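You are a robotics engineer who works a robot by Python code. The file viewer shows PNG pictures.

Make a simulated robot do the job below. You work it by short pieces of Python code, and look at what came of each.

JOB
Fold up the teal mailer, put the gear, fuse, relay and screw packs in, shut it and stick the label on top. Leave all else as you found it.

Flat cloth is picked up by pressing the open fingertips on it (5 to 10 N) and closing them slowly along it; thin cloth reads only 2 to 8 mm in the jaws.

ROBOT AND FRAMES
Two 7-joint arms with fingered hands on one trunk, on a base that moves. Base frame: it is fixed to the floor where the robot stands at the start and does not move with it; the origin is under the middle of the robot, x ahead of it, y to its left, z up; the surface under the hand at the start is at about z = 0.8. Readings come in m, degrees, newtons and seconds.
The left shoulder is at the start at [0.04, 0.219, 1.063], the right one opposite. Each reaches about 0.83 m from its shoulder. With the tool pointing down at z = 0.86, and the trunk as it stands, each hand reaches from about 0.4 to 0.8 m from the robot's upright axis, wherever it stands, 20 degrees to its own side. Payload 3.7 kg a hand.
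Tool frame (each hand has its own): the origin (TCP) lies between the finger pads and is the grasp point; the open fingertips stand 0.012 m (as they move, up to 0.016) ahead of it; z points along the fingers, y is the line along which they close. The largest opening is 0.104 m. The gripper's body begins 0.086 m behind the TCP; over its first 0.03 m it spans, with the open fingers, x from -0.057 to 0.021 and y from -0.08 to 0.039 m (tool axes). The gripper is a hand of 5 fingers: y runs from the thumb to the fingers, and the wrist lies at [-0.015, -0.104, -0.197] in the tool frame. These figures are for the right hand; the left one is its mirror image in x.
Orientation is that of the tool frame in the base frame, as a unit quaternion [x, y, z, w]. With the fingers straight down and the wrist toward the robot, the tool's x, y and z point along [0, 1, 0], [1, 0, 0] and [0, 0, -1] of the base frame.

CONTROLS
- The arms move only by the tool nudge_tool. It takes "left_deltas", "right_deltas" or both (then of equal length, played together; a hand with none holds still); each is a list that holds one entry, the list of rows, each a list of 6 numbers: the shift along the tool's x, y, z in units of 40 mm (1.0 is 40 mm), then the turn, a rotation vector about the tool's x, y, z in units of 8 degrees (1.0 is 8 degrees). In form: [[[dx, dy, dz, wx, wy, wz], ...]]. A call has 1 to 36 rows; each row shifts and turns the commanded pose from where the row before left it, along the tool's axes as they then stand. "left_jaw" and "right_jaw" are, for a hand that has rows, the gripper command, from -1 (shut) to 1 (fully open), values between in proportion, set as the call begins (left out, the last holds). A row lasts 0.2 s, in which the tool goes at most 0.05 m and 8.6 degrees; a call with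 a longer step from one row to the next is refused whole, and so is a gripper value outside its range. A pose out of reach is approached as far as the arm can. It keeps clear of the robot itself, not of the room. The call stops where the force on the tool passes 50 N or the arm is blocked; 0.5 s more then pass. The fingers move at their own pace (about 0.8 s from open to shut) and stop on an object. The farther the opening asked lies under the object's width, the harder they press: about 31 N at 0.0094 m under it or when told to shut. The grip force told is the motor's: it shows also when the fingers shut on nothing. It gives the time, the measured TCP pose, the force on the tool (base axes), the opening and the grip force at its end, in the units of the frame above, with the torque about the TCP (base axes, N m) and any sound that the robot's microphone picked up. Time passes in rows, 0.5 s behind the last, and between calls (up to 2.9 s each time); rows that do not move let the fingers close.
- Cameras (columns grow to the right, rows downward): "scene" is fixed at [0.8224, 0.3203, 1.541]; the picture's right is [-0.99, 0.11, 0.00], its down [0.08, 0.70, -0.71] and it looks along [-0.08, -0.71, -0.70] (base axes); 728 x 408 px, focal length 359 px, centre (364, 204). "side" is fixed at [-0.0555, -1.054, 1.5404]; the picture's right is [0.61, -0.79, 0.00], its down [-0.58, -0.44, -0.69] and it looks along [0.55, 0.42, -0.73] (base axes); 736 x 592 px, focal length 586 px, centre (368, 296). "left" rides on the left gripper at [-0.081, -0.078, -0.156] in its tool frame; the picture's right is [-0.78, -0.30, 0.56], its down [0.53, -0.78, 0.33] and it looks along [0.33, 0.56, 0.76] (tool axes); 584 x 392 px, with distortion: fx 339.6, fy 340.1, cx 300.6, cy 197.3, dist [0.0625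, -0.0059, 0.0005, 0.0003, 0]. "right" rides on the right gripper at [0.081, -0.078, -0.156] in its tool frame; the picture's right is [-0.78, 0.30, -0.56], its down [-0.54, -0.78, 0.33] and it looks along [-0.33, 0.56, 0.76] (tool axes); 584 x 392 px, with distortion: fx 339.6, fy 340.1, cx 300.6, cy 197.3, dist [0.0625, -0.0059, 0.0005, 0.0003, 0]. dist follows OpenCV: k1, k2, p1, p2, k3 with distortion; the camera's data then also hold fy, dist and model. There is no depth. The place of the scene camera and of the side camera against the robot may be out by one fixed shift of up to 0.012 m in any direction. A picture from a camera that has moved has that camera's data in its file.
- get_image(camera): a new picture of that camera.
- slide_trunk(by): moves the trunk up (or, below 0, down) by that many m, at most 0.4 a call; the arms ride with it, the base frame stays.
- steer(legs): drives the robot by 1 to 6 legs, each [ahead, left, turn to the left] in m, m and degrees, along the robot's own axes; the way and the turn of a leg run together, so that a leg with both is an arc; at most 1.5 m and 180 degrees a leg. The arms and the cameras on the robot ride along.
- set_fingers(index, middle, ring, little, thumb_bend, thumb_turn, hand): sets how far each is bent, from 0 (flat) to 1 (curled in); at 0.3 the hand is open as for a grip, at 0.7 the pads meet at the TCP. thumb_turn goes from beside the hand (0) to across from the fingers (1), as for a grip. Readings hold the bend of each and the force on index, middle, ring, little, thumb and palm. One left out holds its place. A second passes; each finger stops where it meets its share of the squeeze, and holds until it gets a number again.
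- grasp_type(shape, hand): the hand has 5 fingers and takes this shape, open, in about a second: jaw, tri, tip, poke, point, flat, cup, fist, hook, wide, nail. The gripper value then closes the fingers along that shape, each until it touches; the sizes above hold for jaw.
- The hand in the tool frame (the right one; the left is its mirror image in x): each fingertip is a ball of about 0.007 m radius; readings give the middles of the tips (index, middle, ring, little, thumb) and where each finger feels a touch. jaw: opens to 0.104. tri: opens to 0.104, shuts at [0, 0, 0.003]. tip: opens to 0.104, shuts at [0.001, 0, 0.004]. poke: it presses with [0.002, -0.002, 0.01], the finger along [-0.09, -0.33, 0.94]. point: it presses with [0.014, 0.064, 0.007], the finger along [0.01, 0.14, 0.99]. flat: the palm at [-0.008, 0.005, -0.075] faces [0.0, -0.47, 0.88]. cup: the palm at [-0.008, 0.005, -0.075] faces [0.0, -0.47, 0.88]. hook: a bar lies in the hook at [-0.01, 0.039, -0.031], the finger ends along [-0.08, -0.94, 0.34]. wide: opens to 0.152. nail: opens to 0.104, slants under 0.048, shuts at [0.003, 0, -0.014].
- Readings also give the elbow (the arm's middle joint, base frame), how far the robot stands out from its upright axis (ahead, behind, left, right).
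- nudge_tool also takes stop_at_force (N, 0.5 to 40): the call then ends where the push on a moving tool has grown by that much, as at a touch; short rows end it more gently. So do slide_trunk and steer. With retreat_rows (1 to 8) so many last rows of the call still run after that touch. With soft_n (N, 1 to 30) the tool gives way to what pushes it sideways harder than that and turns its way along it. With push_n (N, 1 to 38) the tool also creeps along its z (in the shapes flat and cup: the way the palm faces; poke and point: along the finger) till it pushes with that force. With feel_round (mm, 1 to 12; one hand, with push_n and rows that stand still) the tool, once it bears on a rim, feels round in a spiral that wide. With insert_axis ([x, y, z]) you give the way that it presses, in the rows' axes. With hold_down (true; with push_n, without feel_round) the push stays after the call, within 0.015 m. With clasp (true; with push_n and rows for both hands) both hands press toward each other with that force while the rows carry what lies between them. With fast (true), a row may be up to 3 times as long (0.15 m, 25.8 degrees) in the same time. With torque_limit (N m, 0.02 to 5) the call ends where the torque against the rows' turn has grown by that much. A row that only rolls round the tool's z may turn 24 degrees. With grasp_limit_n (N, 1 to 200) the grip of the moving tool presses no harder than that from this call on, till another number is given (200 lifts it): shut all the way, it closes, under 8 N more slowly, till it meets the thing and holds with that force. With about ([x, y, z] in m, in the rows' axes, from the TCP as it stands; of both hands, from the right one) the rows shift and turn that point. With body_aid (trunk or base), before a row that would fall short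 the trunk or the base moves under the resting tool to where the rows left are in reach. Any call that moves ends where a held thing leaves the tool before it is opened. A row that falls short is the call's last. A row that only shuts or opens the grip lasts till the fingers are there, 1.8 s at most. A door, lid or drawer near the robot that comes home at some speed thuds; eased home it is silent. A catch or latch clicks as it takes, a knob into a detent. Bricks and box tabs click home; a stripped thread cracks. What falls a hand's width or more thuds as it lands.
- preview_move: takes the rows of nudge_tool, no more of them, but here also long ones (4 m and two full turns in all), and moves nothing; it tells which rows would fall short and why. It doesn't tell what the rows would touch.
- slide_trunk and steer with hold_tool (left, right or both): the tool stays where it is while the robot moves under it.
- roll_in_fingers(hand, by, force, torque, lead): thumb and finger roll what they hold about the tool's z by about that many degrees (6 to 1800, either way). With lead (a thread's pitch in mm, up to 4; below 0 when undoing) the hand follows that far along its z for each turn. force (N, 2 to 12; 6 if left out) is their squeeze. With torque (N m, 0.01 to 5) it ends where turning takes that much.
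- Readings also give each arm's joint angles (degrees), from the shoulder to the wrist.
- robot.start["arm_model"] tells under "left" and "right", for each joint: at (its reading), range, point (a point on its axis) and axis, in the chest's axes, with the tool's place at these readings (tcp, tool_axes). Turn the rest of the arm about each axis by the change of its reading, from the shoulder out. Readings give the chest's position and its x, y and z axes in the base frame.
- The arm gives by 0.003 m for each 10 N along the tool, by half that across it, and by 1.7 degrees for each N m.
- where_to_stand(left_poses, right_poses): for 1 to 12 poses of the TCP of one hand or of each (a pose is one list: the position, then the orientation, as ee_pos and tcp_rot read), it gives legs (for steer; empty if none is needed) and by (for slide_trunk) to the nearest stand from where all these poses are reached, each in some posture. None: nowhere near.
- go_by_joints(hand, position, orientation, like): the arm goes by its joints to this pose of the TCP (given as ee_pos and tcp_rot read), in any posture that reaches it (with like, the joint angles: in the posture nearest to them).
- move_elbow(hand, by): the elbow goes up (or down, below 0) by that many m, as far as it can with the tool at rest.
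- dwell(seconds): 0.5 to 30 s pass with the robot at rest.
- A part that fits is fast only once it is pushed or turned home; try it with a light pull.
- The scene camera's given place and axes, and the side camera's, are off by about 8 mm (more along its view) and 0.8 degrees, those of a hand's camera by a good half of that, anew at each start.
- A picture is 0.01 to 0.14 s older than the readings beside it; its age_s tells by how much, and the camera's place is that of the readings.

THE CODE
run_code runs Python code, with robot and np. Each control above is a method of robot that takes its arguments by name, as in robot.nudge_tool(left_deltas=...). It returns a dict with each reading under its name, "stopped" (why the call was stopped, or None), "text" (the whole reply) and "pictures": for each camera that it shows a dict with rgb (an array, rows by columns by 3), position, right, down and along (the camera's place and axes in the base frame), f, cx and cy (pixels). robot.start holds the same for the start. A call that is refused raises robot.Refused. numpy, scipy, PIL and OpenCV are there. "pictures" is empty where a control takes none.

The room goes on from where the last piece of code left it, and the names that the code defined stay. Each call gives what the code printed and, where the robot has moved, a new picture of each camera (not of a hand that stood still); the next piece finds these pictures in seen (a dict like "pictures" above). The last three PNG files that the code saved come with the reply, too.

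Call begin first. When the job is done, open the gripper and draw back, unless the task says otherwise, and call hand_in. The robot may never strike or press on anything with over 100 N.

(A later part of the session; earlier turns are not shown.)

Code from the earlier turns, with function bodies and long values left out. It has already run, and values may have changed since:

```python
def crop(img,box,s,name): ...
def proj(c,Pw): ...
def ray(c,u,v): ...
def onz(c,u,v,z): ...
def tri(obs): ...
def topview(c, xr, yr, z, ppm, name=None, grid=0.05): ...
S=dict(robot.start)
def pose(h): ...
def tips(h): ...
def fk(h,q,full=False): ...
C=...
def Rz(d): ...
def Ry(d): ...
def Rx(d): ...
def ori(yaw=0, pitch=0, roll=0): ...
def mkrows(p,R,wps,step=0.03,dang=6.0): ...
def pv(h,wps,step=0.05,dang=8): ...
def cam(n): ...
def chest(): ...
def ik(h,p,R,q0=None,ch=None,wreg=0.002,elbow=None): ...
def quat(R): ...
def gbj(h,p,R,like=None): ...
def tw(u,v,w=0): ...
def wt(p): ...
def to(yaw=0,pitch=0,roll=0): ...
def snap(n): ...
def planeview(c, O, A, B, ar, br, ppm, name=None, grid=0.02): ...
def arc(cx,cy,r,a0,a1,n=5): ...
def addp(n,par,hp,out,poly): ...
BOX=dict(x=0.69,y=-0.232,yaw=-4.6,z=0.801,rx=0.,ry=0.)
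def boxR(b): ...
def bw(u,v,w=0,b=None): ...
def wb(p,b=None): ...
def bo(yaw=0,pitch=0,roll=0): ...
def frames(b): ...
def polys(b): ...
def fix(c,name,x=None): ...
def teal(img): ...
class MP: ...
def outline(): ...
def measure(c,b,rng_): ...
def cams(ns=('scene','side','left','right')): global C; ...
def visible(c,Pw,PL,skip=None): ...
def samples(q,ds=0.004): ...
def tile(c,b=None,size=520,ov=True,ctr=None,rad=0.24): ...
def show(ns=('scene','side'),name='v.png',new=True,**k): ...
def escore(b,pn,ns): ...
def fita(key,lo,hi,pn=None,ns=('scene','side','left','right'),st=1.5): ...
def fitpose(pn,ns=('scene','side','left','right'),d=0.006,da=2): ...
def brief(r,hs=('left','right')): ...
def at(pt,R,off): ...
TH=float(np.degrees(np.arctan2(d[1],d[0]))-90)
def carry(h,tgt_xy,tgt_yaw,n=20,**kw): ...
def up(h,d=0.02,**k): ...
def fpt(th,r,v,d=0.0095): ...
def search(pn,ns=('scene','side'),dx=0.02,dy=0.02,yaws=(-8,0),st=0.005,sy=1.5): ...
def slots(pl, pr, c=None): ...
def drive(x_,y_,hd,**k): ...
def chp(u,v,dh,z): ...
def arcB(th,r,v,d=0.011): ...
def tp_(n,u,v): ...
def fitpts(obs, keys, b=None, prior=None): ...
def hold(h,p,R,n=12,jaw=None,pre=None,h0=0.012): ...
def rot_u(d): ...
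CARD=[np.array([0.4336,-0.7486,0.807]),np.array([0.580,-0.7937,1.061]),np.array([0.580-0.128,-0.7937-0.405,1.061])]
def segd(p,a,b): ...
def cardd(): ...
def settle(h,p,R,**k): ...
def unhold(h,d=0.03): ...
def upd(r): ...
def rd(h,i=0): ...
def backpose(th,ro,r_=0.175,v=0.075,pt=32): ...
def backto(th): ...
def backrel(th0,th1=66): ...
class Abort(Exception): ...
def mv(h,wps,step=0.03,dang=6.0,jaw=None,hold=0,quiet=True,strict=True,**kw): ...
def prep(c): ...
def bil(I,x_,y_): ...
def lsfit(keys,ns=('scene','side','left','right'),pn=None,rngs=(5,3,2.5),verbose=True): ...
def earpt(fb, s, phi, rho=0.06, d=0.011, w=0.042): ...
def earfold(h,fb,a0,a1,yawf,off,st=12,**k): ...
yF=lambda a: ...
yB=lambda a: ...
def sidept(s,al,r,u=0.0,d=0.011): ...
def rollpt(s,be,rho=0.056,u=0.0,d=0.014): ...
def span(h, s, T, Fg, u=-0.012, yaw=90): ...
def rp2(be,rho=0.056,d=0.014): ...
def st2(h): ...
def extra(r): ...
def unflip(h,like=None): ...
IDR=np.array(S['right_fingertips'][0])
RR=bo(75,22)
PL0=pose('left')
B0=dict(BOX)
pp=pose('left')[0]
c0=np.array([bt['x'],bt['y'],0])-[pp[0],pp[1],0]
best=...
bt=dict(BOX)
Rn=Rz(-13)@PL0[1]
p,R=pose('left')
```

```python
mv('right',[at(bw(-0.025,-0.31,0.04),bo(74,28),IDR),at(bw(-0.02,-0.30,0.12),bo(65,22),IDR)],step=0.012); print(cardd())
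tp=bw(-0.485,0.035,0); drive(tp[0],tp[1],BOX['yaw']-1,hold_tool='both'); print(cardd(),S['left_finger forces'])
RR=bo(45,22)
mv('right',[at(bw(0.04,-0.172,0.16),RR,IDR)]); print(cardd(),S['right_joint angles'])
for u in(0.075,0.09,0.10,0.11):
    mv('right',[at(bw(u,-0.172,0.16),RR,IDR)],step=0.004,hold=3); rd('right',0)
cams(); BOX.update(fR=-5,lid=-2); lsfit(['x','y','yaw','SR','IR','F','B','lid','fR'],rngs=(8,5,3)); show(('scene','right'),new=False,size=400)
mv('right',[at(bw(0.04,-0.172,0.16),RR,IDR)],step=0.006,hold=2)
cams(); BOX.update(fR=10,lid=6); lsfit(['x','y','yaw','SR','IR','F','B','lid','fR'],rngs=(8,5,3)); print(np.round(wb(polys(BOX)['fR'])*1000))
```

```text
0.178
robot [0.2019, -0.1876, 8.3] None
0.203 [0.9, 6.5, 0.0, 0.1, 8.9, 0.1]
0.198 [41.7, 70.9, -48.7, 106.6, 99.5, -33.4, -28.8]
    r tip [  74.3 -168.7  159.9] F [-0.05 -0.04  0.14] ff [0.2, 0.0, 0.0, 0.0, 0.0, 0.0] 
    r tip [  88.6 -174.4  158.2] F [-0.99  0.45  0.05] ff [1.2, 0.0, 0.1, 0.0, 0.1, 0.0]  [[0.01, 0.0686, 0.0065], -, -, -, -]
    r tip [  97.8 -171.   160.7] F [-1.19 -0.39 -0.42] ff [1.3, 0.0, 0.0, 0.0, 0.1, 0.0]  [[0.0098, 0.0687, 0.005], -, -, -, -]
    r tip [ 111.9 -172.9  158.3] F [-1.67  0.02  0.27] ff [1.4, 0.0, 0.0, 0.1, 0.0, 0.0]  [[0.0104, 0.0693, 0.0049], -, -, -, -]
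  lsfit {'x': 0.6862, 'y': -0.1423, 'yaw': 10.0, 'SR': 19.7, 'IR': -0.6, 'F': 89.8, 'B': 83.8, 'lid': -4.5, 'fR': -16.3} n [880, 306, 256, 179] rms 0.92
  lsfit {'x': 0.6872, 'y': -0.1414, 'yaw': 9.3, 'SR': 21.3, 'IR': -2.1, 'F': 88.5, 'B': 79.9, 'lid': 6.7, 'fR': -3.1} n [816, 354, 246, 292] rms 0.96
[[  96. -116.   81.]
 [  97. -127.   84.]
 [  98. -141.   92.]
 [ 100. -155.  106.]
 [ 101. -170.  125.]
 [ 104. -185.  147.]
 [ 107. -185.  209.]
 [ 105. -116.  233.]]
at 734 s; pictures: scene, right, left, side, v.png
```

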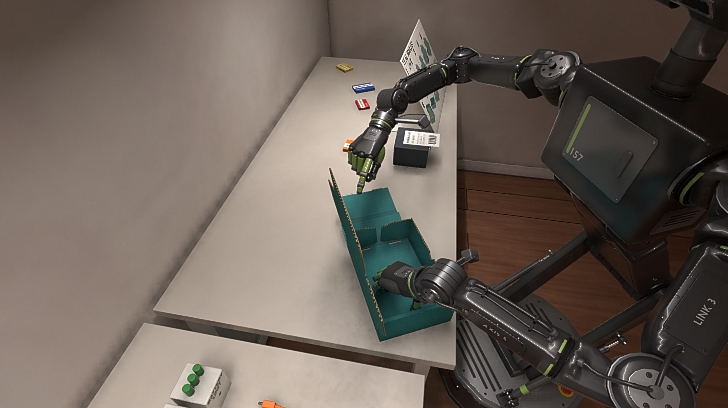

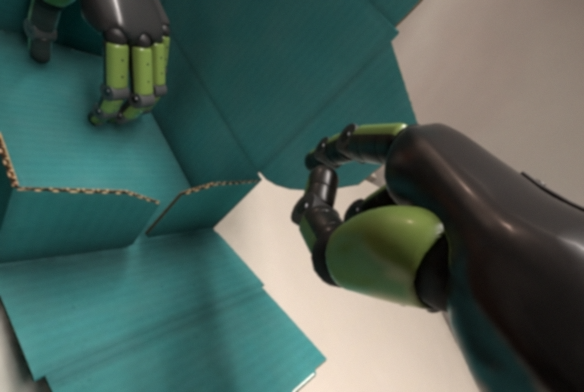

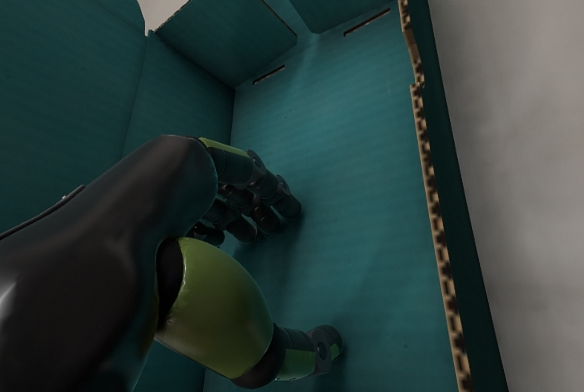

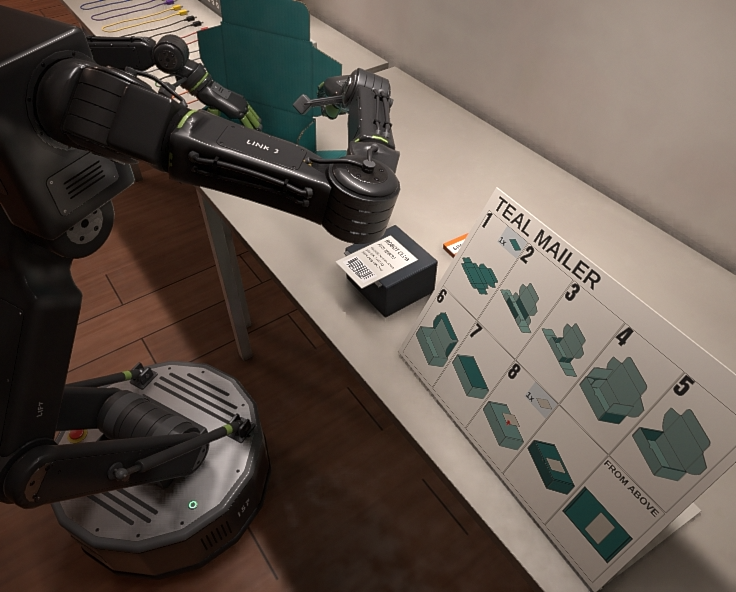

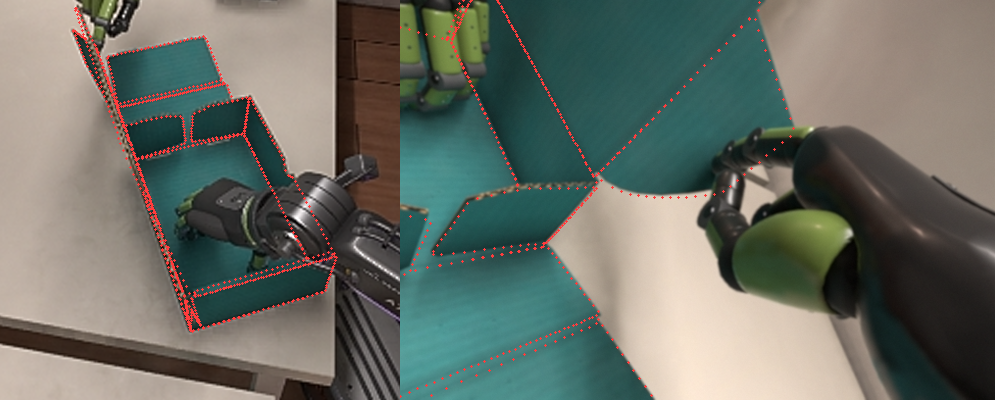

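```python
mv('right',[at(bw(0.0,-0.28,0.14),bo(65,22),IDR),at(bw(-0.02,-0.312,0.07),bo(74,28),IDR),at(bw(-0.02,-0.308,0.032),bo(74,29),IDR),at(bw(-0.02,-0.27,0.032),bo(74,30),IDR)],step=0.015); rd('right',0); print(cardd(),S['right_joint angles'],S['right_elbow'])
for al,u,yw,pt in((36,-0.02,76,33),(55,-0.01,78,30),(72,-0.01,80,26),(86,-0.01,80,22)):
    mv('right',[at(sidept(-1,al,0.141,u),bo(yw,pt),IDR)],step=0.008,hold=2); rd('right',0)
for be,pt in((10,20),(28,20),(45,20),(62,16),(78,10)):
    mv('right',[at(rollpt(-1,be,u=-0.01),bo(80,pt),IDR)],step=0.006,hold=2); rd('right',0)
print(cardd(),S['right_joint angles'])
cams(); BOX.update(SR=89,spR=37,IR=37,eFR=90,eBR=90); lsfit(['F','B','lid','SR','IR'],rngs=(6,4,3)); show(('scene','left','right'),new=False,size=400)
```

```text
r tip [ -20.7 -269.7   30.6] F [-0.26 -0.36  0.6 ] ff [0.0, 0.0, 0.1, 0.0, 0.0, 0.1] 
0.184 [34.0, 53.1, -38.8, 52.9, 133.3, -79.9, -103.7] [0.433, -0.6221, 1.0122]
    r tip [ -21.2 -247.4   76. ] F [-0.28 -0.44 -0.53] ff [0.5, 0.0, 0.0, 0.0, 0.1, 0.0]  [[0.0145, 0.0682, -0.0211], -, -, -, -]
    r tip [  -8.9 -217.5  110.3] F [-0.2  -0.68 -0.74] ff [0.8, 0.1, 0.0, 0.0, 0.1, 0.1]  [[0.0185, 0.07, -0.0027], -, -, -, -]
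    r tip [ -10.6 -176.4  131.3] F [-0.02 -0.79 -0.43] ff [0.6, 0.1, 0.1, 0.1, 0.0, 0.0]  [[0.0196, 0.0699, 0.0052], -, -, -, -]
    r tip [ -11.1 -147.6  140.6] F [ 0.39 -0.44  0.21] ff [0.7, 0.1, 0.1, 0.0, 0.0, 0.0]  [[0.0192, 0.0683, 0.0065], -, -, -, -]
    r tip [ -10.2 -126.   138.7] F [ 0.   -0.59  0.64] ff [0.8, 0.0, 0.0, 0.1, 0.0, 0.0]  [[0.0192, 0.0679, 0.0053], -, -, -, -]
    r tip [  -8.9 -110.2  137.8] F [-0.02 -1.47 -0.13] ff [1.4, 0.0, 0.0, 0.0, 0.0, 0.1]  [[0.0194, 0.067, 0.0051], -, -, -, -]
    r tip [-10.4 -95.2 130.8] F [ 1.   -2.    0.92] ff [1.8, 0.0, 0.1, 0.0, 0.0, 0.0]  [[0.0195, 0.0685, 0.0058], -, -, -, -]
    r tip [-10.  -77.8 120.8] F [-0.49 -0.83  1.81] ff [2.1, 0.0, 0.1, 0.0, 0.0, 0.1]  [[0.0193, 0.0688, 0.0053], -, -, -, -]
    r tip [ -9.  -72.2 106.5] F [-0.53 -0.78  1.19] ff [2.1, 0.1, 0.1, 0.0, 0.1, 0.0]  [[0.016, 0.0654, 0.0068], -, -, -, -]
0.197 [54.4, 49.4, -56.5, 92.4, 103.1, -63.7, -52.5]
  lsfit {'F': 89.0, 'B': 79.9, 'lid': 6.9, 'SR': 88.6, 'IR': 39.4} n [786, 275, 280, 428] rms 0.88
at 754 s; pictures: scene, right, side, v.png
```

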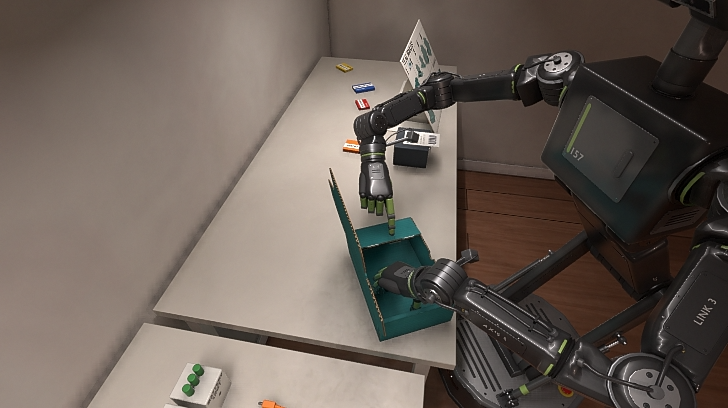

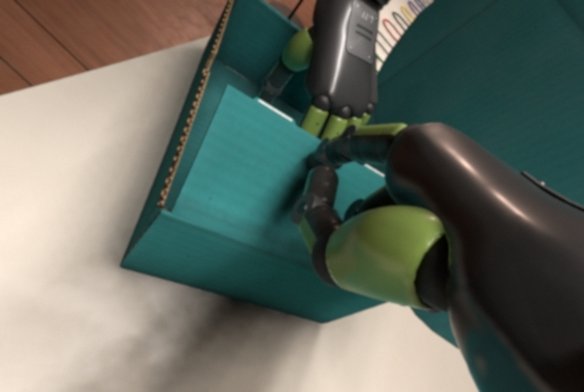

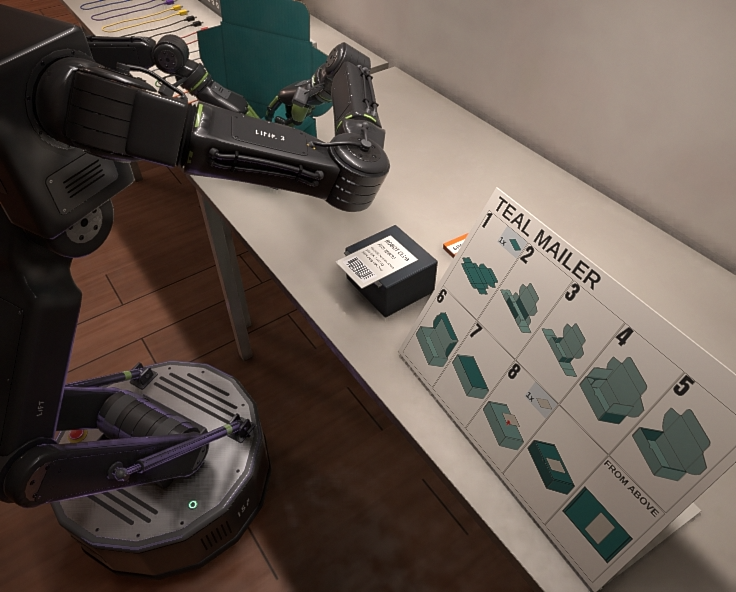

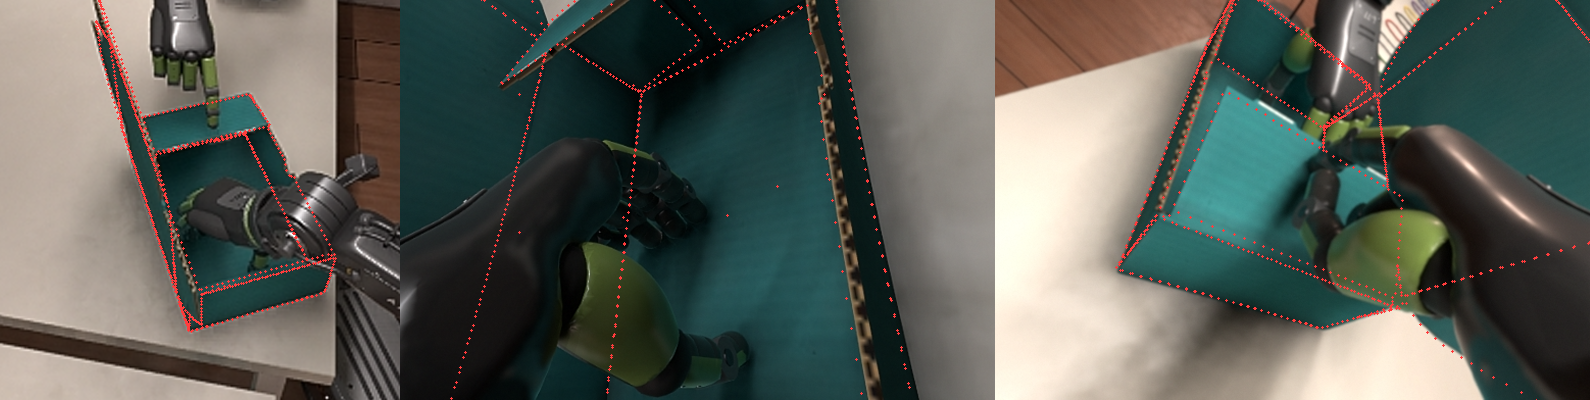

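```python
for be,pt in((92,4),(105,-2),(118,-8),(130,-12)):
    mv('right',[at(rollpt(-1,be,u=-0.01),bo(80,pt),IDR)],step=0.005,hold=2); rd('right',0)
    if S['right_finger forces'][0]>5: raise Abort('force')
mv('right',[at(rollpt(-1,be,u=-0.01),bo(80,pt),IDR) for be,pt in((110,-4),(90,4),(70,12),(50,18),(30,20))]+[at(bw(-0.01,-0.16,0.16),bo(80,20),IDR),at(bw(-0.02,-0.21,0.16),bo(75,15),IDR),at(bw(-0.02,-0.22,0.21),bo(80,25),IDR)],step=0.01); print(cardd())
upd(robot.grasp_type(shape='jaw',hand='right'))
cams(); BOX.update(SR=66,spR=37,IR=35); fita('SR',50,85,['SR'],st=2); fita('IR',0,70,['IR'],st=2); show(('scene','left','right'),new=False,size=400)
wA,_=span('right',-1,(0.21,0.08),(0.142,0.177),yaw=87); wB,_=span('right',-1,(0.17,0.05),(0.102,0.147),yaw=87); wC,_=span('right',-1,(0.139,0.05),(0.071,0.147),yaw=87)
pv('right',[wA,wB,wC])
for p,R in(wA,wB,wC): q,e,a,el=ik('right',p,R); print(np.round(q),np.round(el,2),np.round(wb(p+R@[-0.015,-0.104,-0.197]),3),np.round(wb(p+R@[0.081,-0.078,-0.156]),3))
print('printer',np.round(wb([[0.6187,-0.6017,0.873],[0.587,-0.7105,0.873],[0.478,-0.581,0.873]]),3))
```

```text
r tip [ -9.6 -66.9  92.8] F [ 0.45 -0.48  1.49] ff [1.6, 0.0, 0.0, 0.1, 0.0, 0.0]  [[0.0143, 0.0624, 0.0048], -, -, -, -]
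    r tip [ -8.9 -65.2  79.5] F [ 1.21 -0.63  1.61] ff [1.9, 0.0, 0.0, 0.0, 0.1, 0.1]  [[0.0139, 0.0605, 0.0062], -, -, -, -]
    r tip [-10.  -65.2  67.3] F [ 0.42 -0.1   2.13] ff [1.8, 0.1, 0.1, 0.0, 0.1, 0.0]  [[0.0143, 0.0623, 0.0049], -, -, -, -]
    r tip [-11.3 -72.   56. ] F [0.84 1.22 2.25] ff [2.4, 0.1, 0.1, 0.0, 0.0, 0.1]  [[0.0131, 0.0606, 0.0048], -, -, -, -]
0.187
  fit SR 66.67 score 156 median 100
  fit IR 37.33 score 163 median 83
every row is in reach
right fingertips at the last pose, as now bent (base frame): [[0.683, -0.214, 0.946], [0.7, -0.212, 0.944], [0.716, -0.213, 0.945], [0.734, -0.228, 0.951], [0.696, -0.281, 0.85]]
[ 37.  44. -34.  65. 145. -84. -95.] [ 0.46 -0.59  0.99] [-0.009 -0.4    0.158] [-0.102 -0.346  0.156]
[ 35.  40. -36.  66. 143. -80. -97.] [ 0.46 -0.57  0.97] [-0.009 -0.36   0.128] [-0.102 -0.306  0.126]
[ 34.  38. -36.  69. 142. -75. -96.] [ 0.46 -0.56  0.97] [-0.009 -0.329  0.128] [-0.102 -0.275  0.126]
printer [[-0.142 -0.443  0.073]
 [-0.191 -0.545  0.073]
 [-0.278 -0.4    0.073]]
at 765 s; pictures: scene, right, side, v.png
```

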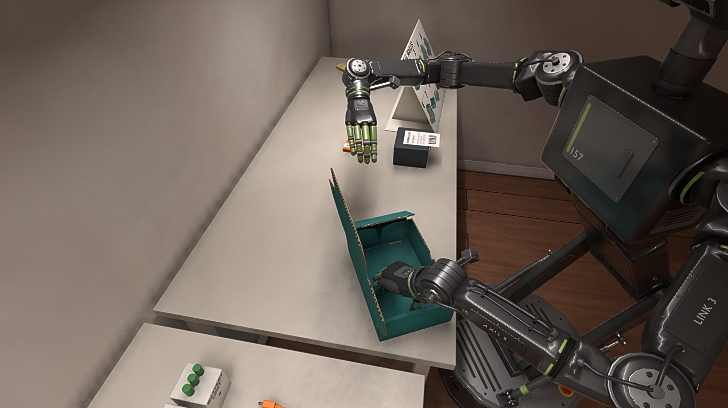

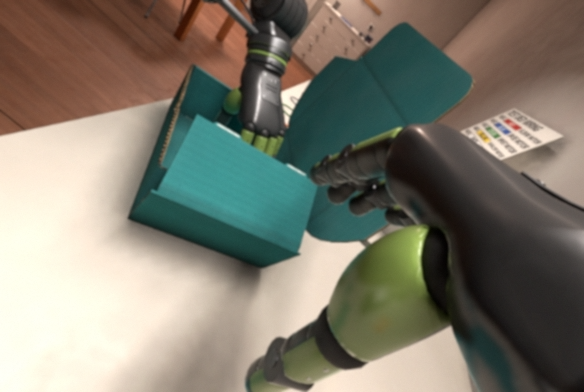

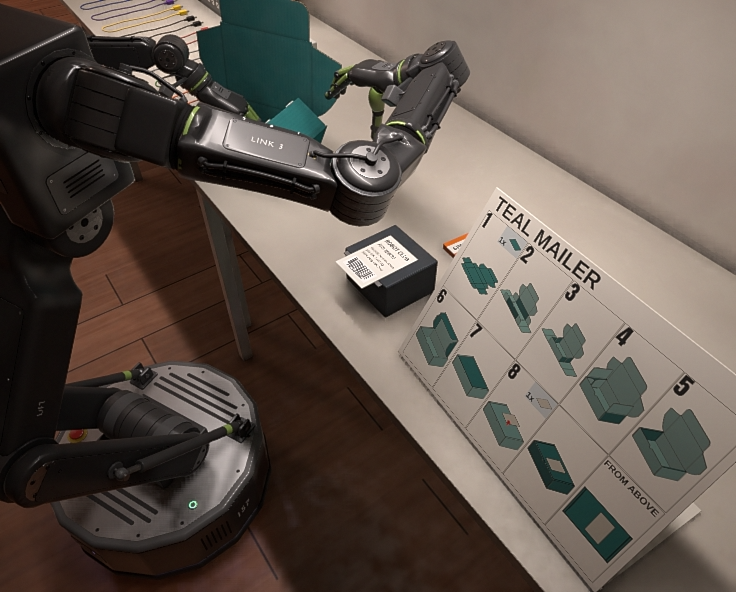

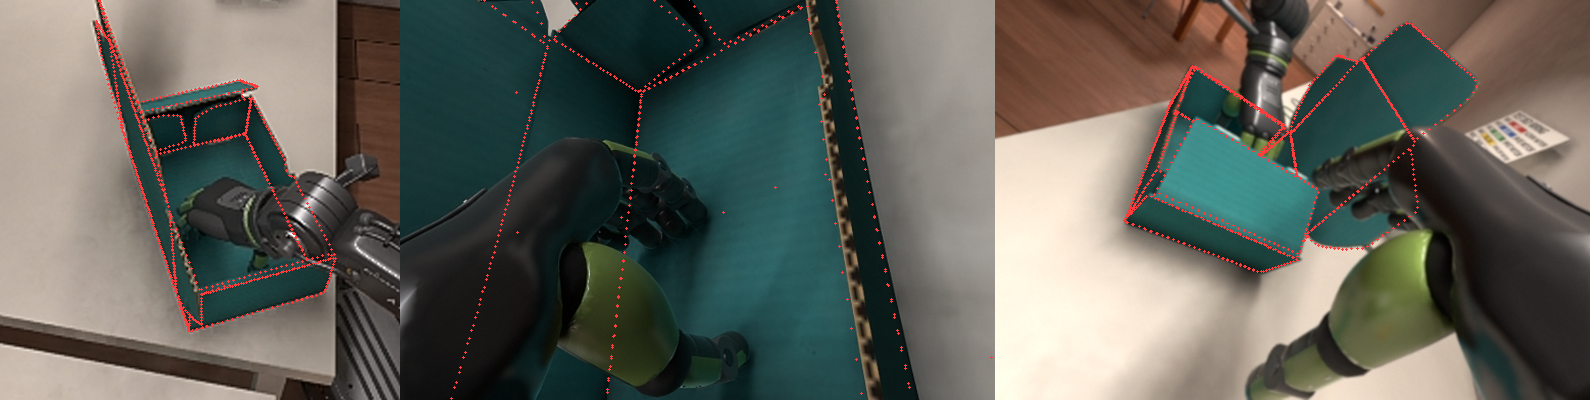

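```python
def elb(h='right',zmin=1.02):
    z=S[h+'_elbow'][2]
    if z<zmin: upd(robot.move_elbow(hand=h,by=float(zmin+0.03-z)))
    print('   elbow',S[h+'_elbow'],cardd() if h=='right' else '',np.round(S[h+'_joint angles']))
mv('right',[wA],jaw=1,step=0.015); elb()
mv('right',[wB],step=0.012); elb(); st2('right')
mv('right',[wC],step=0.005,hold=2); st2('right'); elb()
for be,ht in((75,0.05),(90,0.05),(105,0.05),(120,0.05),(135,0.048),(150,0.045)):
    w_,j=span('right',-1,(0.138,ht),rp2(be),yaw=87); mv('right',[w_],jaw=j,step=0.006,dang=3,hold=2); print(be,end=''); st2('right')
    if max(S['right_finger forces'])>6: raise Abort('force')
elb()
cams(); BOX.update(SR=89,spR=75,IR=72); show(('scene','left','right'),new=False,size=400)
```

```text
elbow [0.4686, -0.6097, 1.0341] 0.189 [  47.   51.  -58.   66.  163.  -79. -104.]
   elbow [0.4786, -0.5918, 1.0196] 0.198 [  47.   47.  -62.   66.  164.  -74. -108.]
   idx [-17. -99. 145.] mid [ -1. -99. 146.] thumb [ -15. -170.   50.] ff [0.0, 0.0, 0.0, 0.0, 0.0, 0.0] F [-0.   0.5  0. ]
   idx [-15. -72. 147.] mid [  1. -72. 148.] thumb [ -14. -140.   52.] ff [0.0, 0.0, 0.1, 0.1, 1.0, 0.0] F [ 0.1 -1.3  0.7]
   elbow [0.4747, -0.5873, 1.0126] 0.201 [  45.   45.  -60.   70.  161.  -70. -106.]
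75   idx [-17. -74. 104.] mid [  1. -73. 107.] thumb [ -14. -136.   53.] ff [0.1, 0.1, 0.0, 0.0, 1.1, 0.0] F [-0.1 -1.3 -0.2]
90   idx [-16. -63.  94.] mid [  2. -65.  94.] thumb [ -14. -137.   50.] ff [0.0, 0.7, 0.1, 0.1, 0.0, 0.0] F [ 0.  -0.1  0.3]
105   idx [-16. -70.  78.] mid [  1. -70.  78.] thumb [ -13. -136.   52.] ff [0.1, 0.6, 0.0, 0.0, 0.8, 0.0] F [-0.  -1.4  0.6]
120   idx [-17. -66.  65.] mid [  1. -66.  66.] thumb [ -14. -139.   51.] ff [0.0, 1.2, 0.0, 0.0, 0.1, 0.0] F [0.2 0.4 1.1]
135   idx [-16. -76.  50.] mid [  1. -75.  51.] thumb [ -14. -136.   49.] ff [0.9, 1.4, 0.1, 0.1, 0.7, 0.0] F [-0.2  0.5  2.2]
150   idx [-16. -85.  39.] mid [  2. -83.  40.] thumb [ -13. -137.   46.] ff [0.4, 1.5, 0.0, 0.1, 0.2, 0.0] F [-0.5  0.5  2.5]
   elbow [0.5327, -0.5593, 1.0945] 0.24 [ 72.  43. -84.  90.  99. -60. -48.]
at 784 s; pictures: scene, right, side, v.png
```

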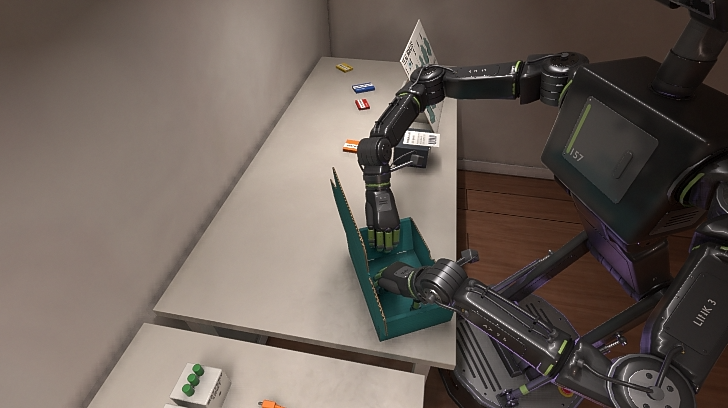

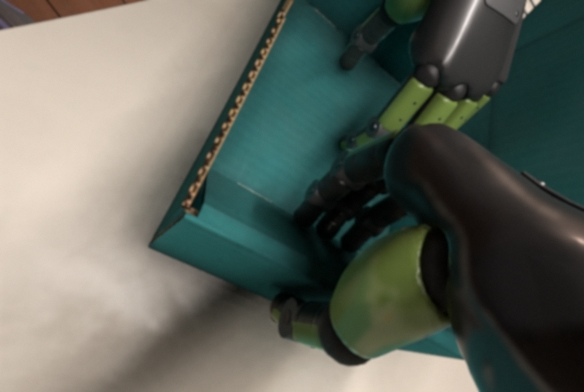

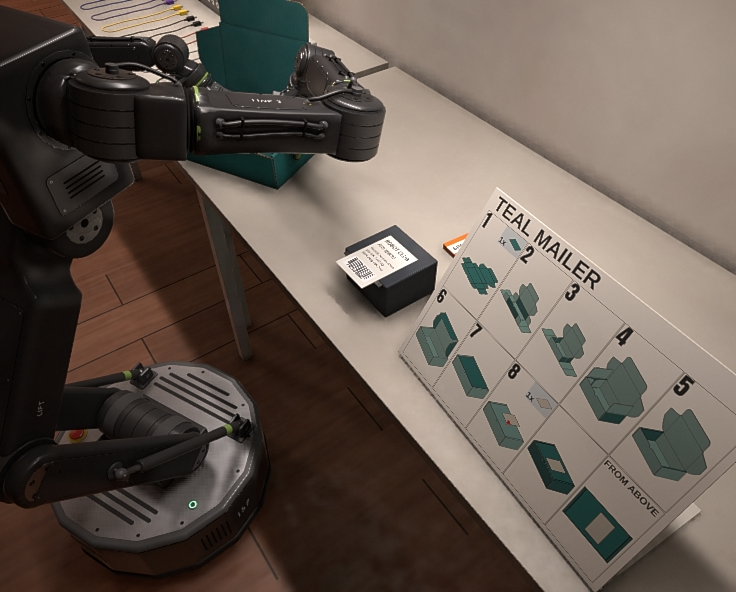

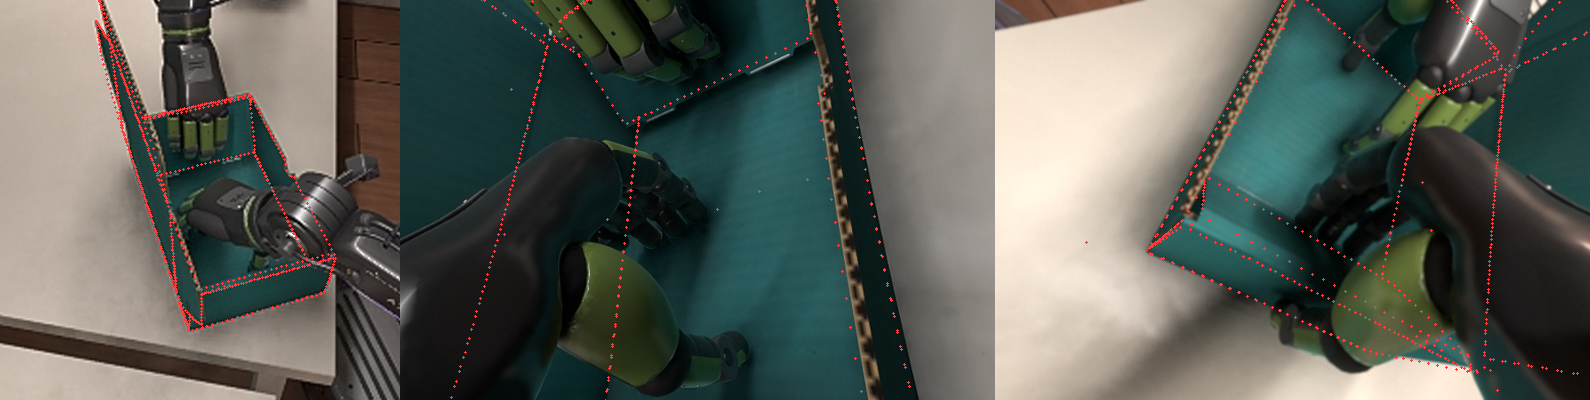

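```python
for be,ht,rho in((160,0.042,0.054),(169,0.039,0.051),(176,0.037,0.048)):
    w_,j=span('right',-1,(0.137,ht),rp2(be,rho),yaw=87); mv('right',[w_],jaw=j,step=0.004,dang=2,hold=3); print(be,round(j,2),end=''); st2('right')
w_,j=span('right',-1,(0.136,0.035),(0.109,0.035),yaw=87); r=mv('right',[w_],jaw=-0.9,step=0.003,hold=5); st2('right'); print(r['right_width'],r['right_finger_force'])
r=mv('right',[],jaw=-1,hold=6); st2('right'); print(r['right_width'],extra(r))
c0=cam('left')
r=mv('right',[],jaw=-0.45,hold=6); st2('right'); print(r['right_width'],extra(r))
c1=cam('left')
im=np.hstack([c0['rgb'][0:130,150:460],c1['rgb'][0:130,150:460]]); crop(im,(0,0,620,130),2.5,'v.png')
```

```text
160 -0.37   idx [-18. -95.  34.] mid [ -0. -94.  34.] thumb [ -14. -135.   40.] ff [1.2, 0.9, 0.0, 0.1, 2.7, 0.0] F [ 1.2 -1.2  2. ]
169 -0.53   idx [-18. -98.  34.] mid [ -0. -97.  33.] thumb [ -14. -135.   40.] ff [1.8, 0.9, 0.1, 0.0, 3.4, 0.1] F [ 0.5 -1.2  2.9]
176 -0.65   idx [ -18. -101.   34.] mid [  -0. -100.   33.] thumb [ -13. -133.   38.] ff [8.6, 4.4, 1.6, 0.1, 11.8, 0.1] F [-1.3  3.   4.4]
   idx [ -17. -113.   35.] mid [  -0. -112.   36.] thumb [ -12. -132.   38.] ff [10.8, 4.6, 1.2, 2.9, 20.9, 0.0] F [ 0.3 -1.3  3.6]
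0.0127 24.9
   idx [ -22. -114.   35.] mid [  -1. -114.   35.] thumb [ -13. -132.   36.] ff [16.2, 6.2, 1.5, 3.0, 27.2, 0.0] F [-0.7 -1.   3.8]
0.0104 []
  >> heard: click, click
   idx [ -15. -103.   32.] mid [   2. -103.   33.] thumb [ -12. -148.   33.] ff [0.0, 0.0, 0.1, 0.0, 0.1, 0.0] F [0.3 0.1 1. ]
0.0277 ['heard: click, click']
at 794 s; pictures: scene, right, side, v.png
```

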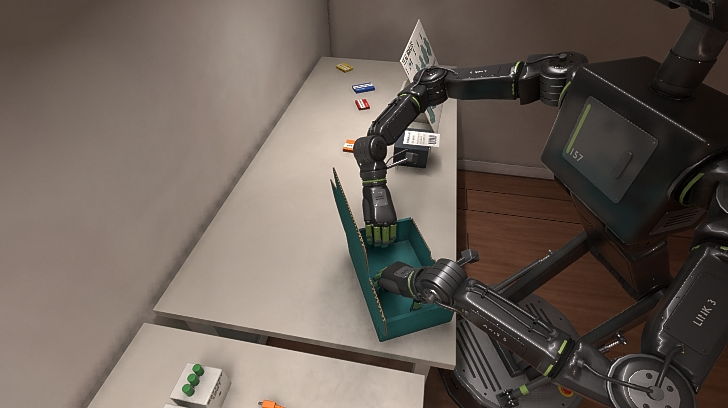

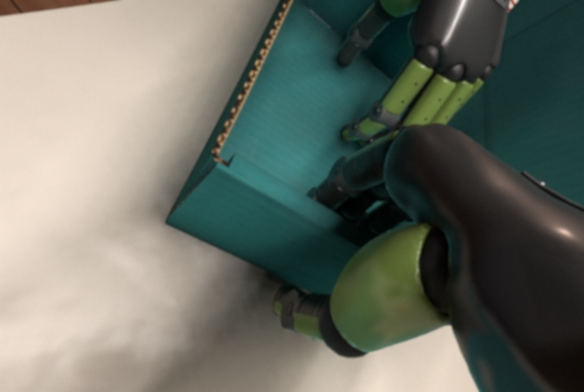

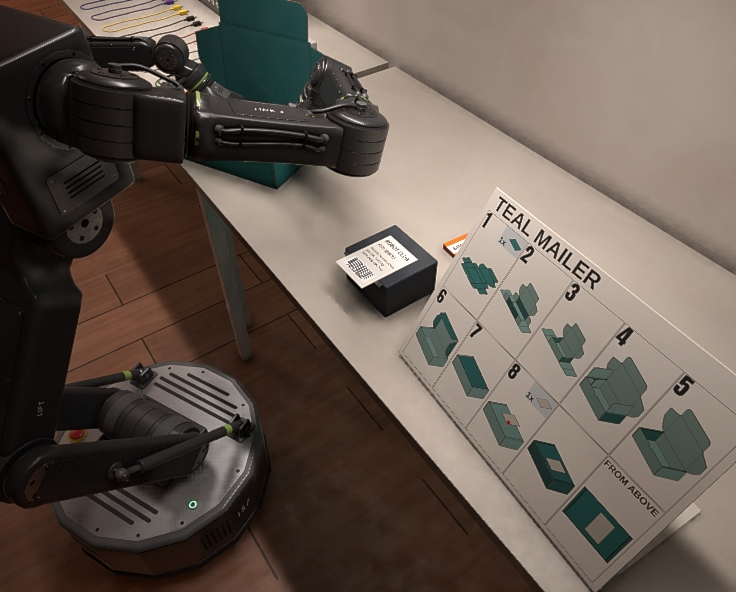

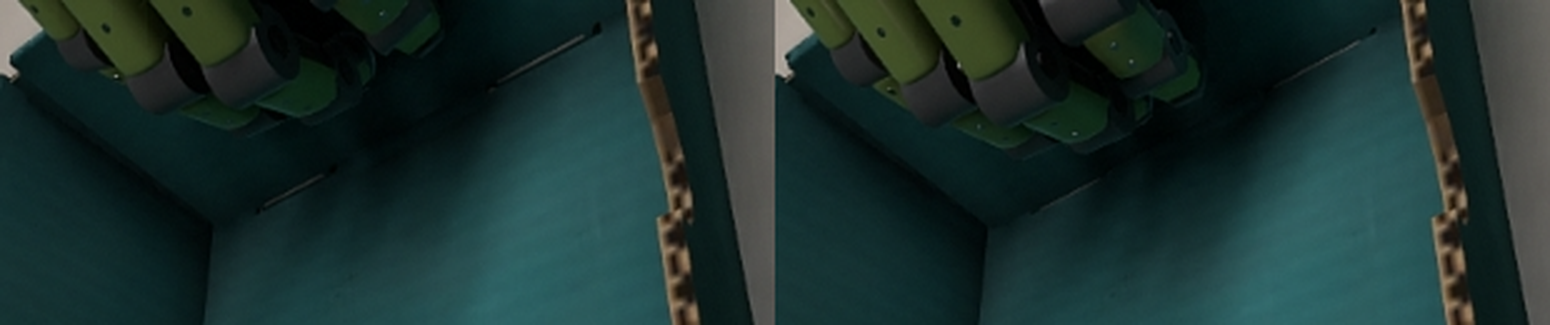

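```python
BOX.update(SR=90,spR=90,IR=90,eFR=90,eBR=90)
p,R=pose('right'); mv('right',[(p+[0,0,0.10],R),(bw(-0.03,-0.24,0.22),bo(50))],step=0.02)
unhold('left',0.11); mv('left',[(bw(-0.04,0.10,0.19),bo(-50)),(bw(-0.08,0.20,0.24),bo(-35))])
cams(); lsfit(['x','y','yaw','F','B','lid','tuck','fL','fR','SL','SR']); show(('scene','side','left'),new=False,size=400)
sc2=C['scene']
PK={n:onz(sc2,*uv,0.812) for n,uv in dict(orange=(358.3,146),red=(362.7,103.7),blue=(363.7,87),yellow=(344.8,67.3)).items()}
print({n:np.round(wt(p),3) for n,p in PK.items()}); print('card',np.round(wt(CARD),3)); print('table far corners',np.round(wt([onz(sc2,321.5,57,0.8),onz(sc2,457,66,0.8),onz(sc2,154,309,0.8)]),3))
print('wall base',np.round(wt([onz(sc2,470,171,0.0),onz(sc2,670,193,0.0)]),3),'robot',wt([*S['robot x, y, heading'][:2],0.8]))
print(S['right_elbow'],cardd())
```

```text
lsfit {'x': 0.6873, 'y': -0.1409, 'yaw': 9.6, 'F': 88.1, 'B': 79.9, 'lid': 9.2, 'tuck': -9.2, 'fL': 1.0, 'fR': -2.0, 'SL': 89.3, 'SR': 88.8} n [851, 273, 672, 499] rms 0.72
{'orange': array([ 0.342, -0.695,  0.012]), 'red': array([ 0.381, -0.986,  0.012]), 'blue': array([ 0.404, -1.128,  0.012]), 'yellow': array([ 0.529, -1.308,  0.012])}
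card [[ 0.085 -0.823  0.007]
 [ 0.238 -0.822  0.261]
 [ 0.238 -1.247  0.261]]
table far corners [[ 0.679 -1.431  0.   ]
 [ 0.002 -1.447  0.   ]
 [ 0.683 -0.001  0.   ]]
wall base [[-0.225 -1.664 -0.8  ]
 [-1.464 -1.672 -0.8  ]] robot [-0.3049 -0.3579  0.    ]
[0.4338, -0.6708, 1.1652] 0.218
at 802 s; pictures: scene, right, left, side, v.png
```

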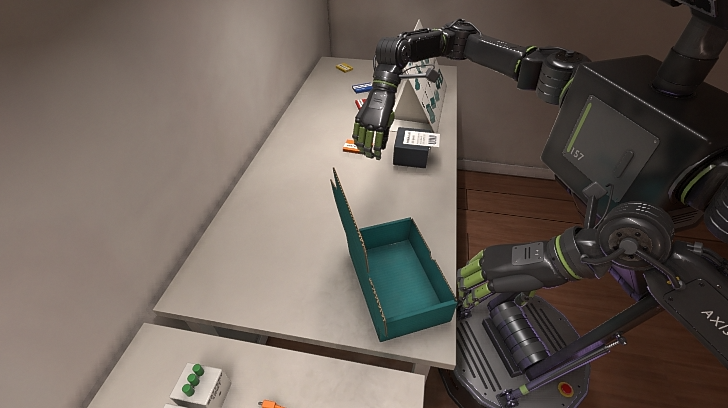

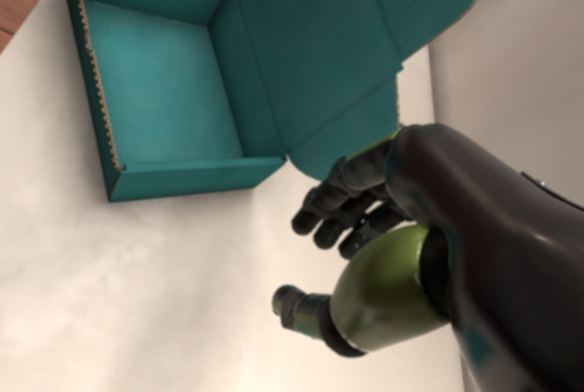

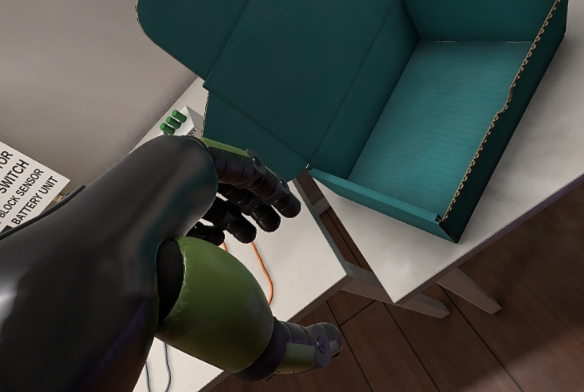

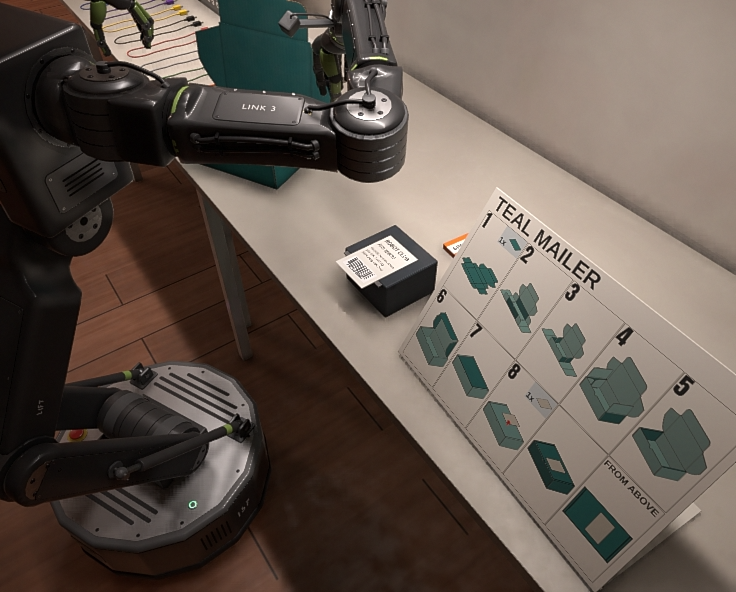

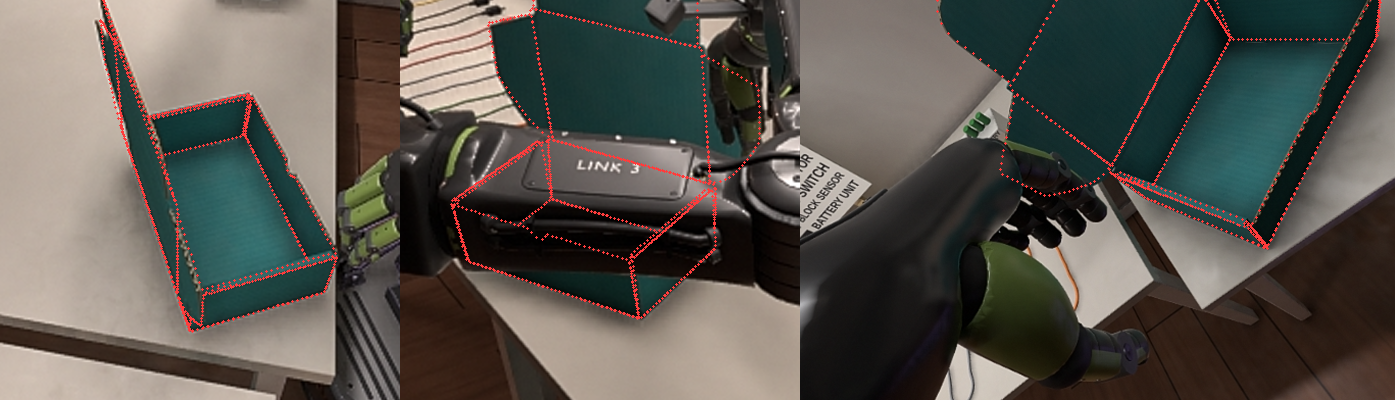

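```python
def rw(x_,y_,z):
    X,Y,H=S['robot x, y, heading']; return np.array([X,Y,0])+Rz(H)@np.array([x_,y_,z])
def ro(yaw=0,pitch=0,roll=0): return ori(S['robot x, y, heading'][2]+yaw,pitch,roll)
g=np.meshgrid(np.linspace(0,1,20),np.linspace(0,1,30)); a_,b_=g[0].ravel(),g[1].ravel()
OBS={'card':np.stack([0.085+0.153*a_,-0.822-0.425*b_,0.005+0.256*a_],1),
     'stand':np.vstack([np.stack([0.10+0.19*a_,-0.83-0.41*b_,0.005+0*a_],1),np.stack([0.27-0.07*a_,-0.86-0.35*b_,0.2*a_],1)]),
     'printer':np.stack([0.065+0.155*a_,-0.625-0.12*b_,0.075+0*a_],1),
     'wallR':np.stack([-0.9+1.6*a_,-1.66+0*a_,-0.2+1.0*b_],1),'wallB':np.stack([0.70+0*a_,-1.6+1.6*b_,0.8*a_],1)}
def armpts(h,q=None,ch=None):
    q=S[h+'_joint angles'] if q is None else q; cp,Cc=chest() if ch is None else ch
    T,A,pts,_=fk(h,q,True); s=1 if h=='right' else -1; P_=[];Rr=[];N=[]
    def cap(a,b,r,n):
        for t in np.linspace(0,1,8): P_.append(a+t*(b-a));Rr.append(r);N.append(n)
    cap(pts[1],pts[3],0.06,'upper');cap(pts[3],pts[3],0.075,'elbow');cap(pts[3],pts[5],0.052,'fore');cap(pts[5],T+A@[-0.015*s,-0.01,-0.09],0.048,'hand')
    cap(T+A@[0.081*s,-0.078,-0.156],T+A@[0.081*s,-0.078,-0.156],0.028,'cam');cap(T+A@[-0.015*s,0.02,-0.07],T+A@[-0.015*s,0.05,-0.02],0.035,'fing');cap(T+A@[0,-0.05,-0.09],T+A@[0,-0.055,-0.01],0.018,'thumb')
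    return np.array(P_)@Cc.T+cp,np.array(Rr),N
def clear(h,q=None,ch=None,box=True):
    P_,Rr,N=armpts(h,q,ch); Pt=wt(P_); o=dict(OBS)
    if box: o['lid']=wt(np.vstack([samples(v,0.02)[0] for k,v in polys(BOX).items() if k in('lid','tuck','fL','fR')]))
    best=(9,'','')
    for k,v in o.items():
        d=np.linalg.norm(Pt[:,None]-v[None],axis=2).min(1)-Rr; i=d.argmin()
        if d[i]<best[0]: best=(round(float(d[i]),3),k,N[i])
    return best
def tdrive(u,v,hd,**k):
    p=tw(u,v); return drive(p[0],p[1],TH+hd,**k)
def chT(u,v,hd,z): p=tw(u,v); return np.array([p[0],p[1],z]),Rz(TH+hd)
print(S['trunk travel left (down, up)'],clear('right'),clear('left'))
upd(robot.slide_trunk(by=float(S['trunk travel left (down, up)'][1]-0.003))); print(S['chest position'])
mv('right',[(rw(0.40,-0.25,1.16),ro(25))],jaw=1); mv('left',[(rw(0.38,0.22,1.18),ro(-25))],jaw=1)
print(clear('right'),clear('left'),S['right_elbow'],S['left_elbow'],np.round(S['right_joint angles']),np.round(S['left_joint angles']))
r=upd(robot.steer(legs=[[-0.12,0,0],[0,0,-40]])); print(r['robot x, y, heading'],r['stopped'],r['stands out'])
tdrive(-0.36,-0.80,-15); print(clear('right'),clear('left'),wt(S['left_ee_pos']))
```

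```text
[-0.41, 0.061] (0.067, 'lid', 'fing') (0.103, 'lid', 'fing')
[0.2038, -0.1872, 1.2284]
(0.168, 'lid', 'fing') (0.195, 'lid', 'fing') [0.4184, -0.6813, 1.2511] [0.3035, 0.3419, 1.2372] [ 97.  74. -68. 126.  90. -79.  29.] [ 88.  67. -52. 128.  90. -89.  36.]
[0.087, -0.2047, -30.7] None [0.48, 0.293, 0.579, 0.59]
robot [0.0088, -0.5912, -32.9] None
(0.229, 'card', 'fing') (0.188, 'card', 'fing') [ 0.0603 -0.6926  0.3826]
at 814 s; pictures: scene, right, left, side
```

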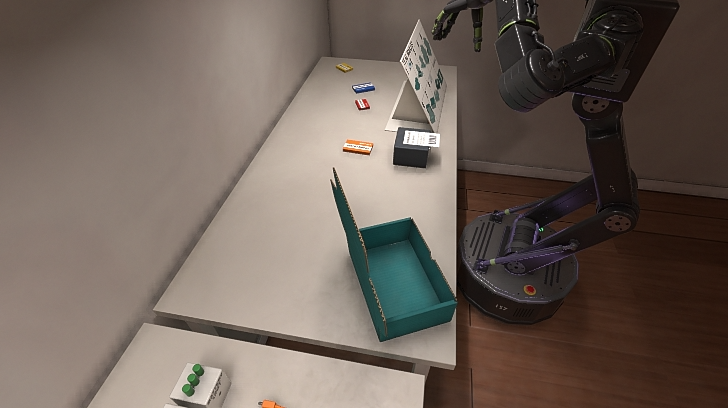

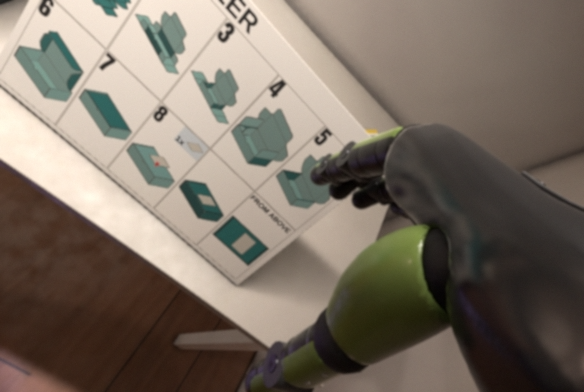

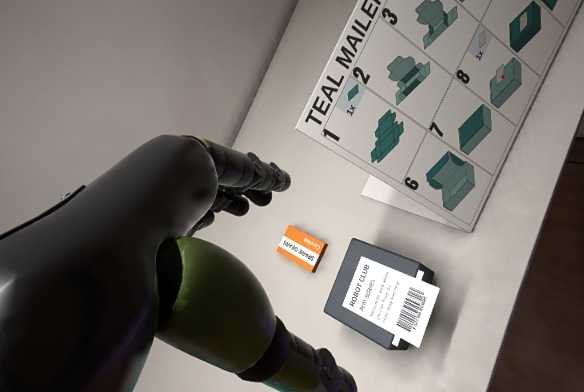

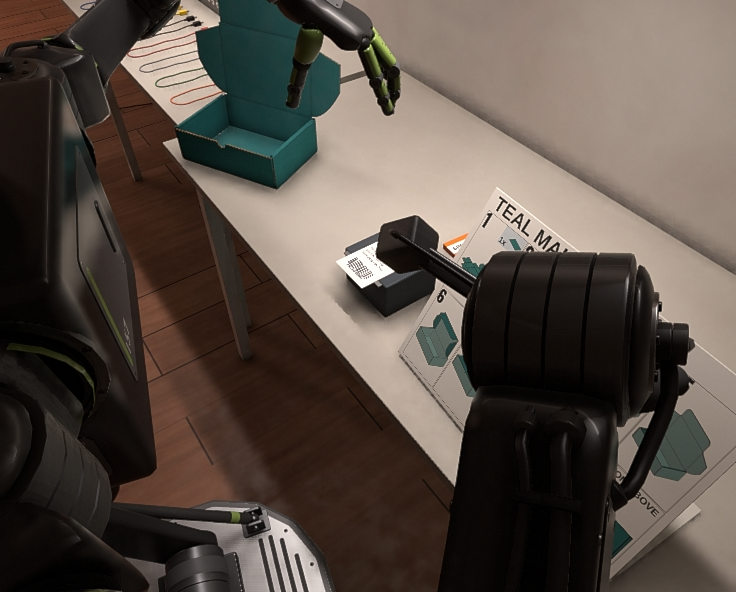

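```python
PV=[]
def look(h,p,R,**k):
    mv(h,[(p,R)],**k); c=fix(cam(h),h); PV.append(c); print(clear(h),np.round(S[h+'_joint angles'])); return c
PV.append(fix(seen['left'],'left'))
c=look('left',tw(0.02,-0.90,0.33),to(-25,0))
O=tw(0.085,-0.822,0.005); Aup=Rz(TH)@np.array([0.153,0,0.256]); Aup/=np.linalg.norm(Aup); Bl=Rz(TH)@np.array([0,1.,0])
planeview(c,O,Aup,Bl,(-0.01,0.31),(-0.44,0.02),2800,'a.png',0)
tdrive(-0.22,-0.82,-25); print(clear('right'),clear('left'),wt(S['left_ee_pos']))
c=look('left',tw(0.42,-0.92,0.30),to(-50,-15))
crop(c['rgb'],(0,0,584,392),2,'b.png')
```

```text
(0.155, 'card', 'fing') [  95.   22.  -74.  123.   66. -102.   85.]
robot [0.1464, -0.6603, -42.6] None
(0.158, 'card', 'fing') (0.066, 'card', 'fing') [ 0.1459 -0.9856  0.3303]
(0.146, 'card', 'thumb') [ 90.  28. -72.  62.  78. -84.   7.]
at 825 s; pictures: scene, right, left, side, a.png, b.png
```

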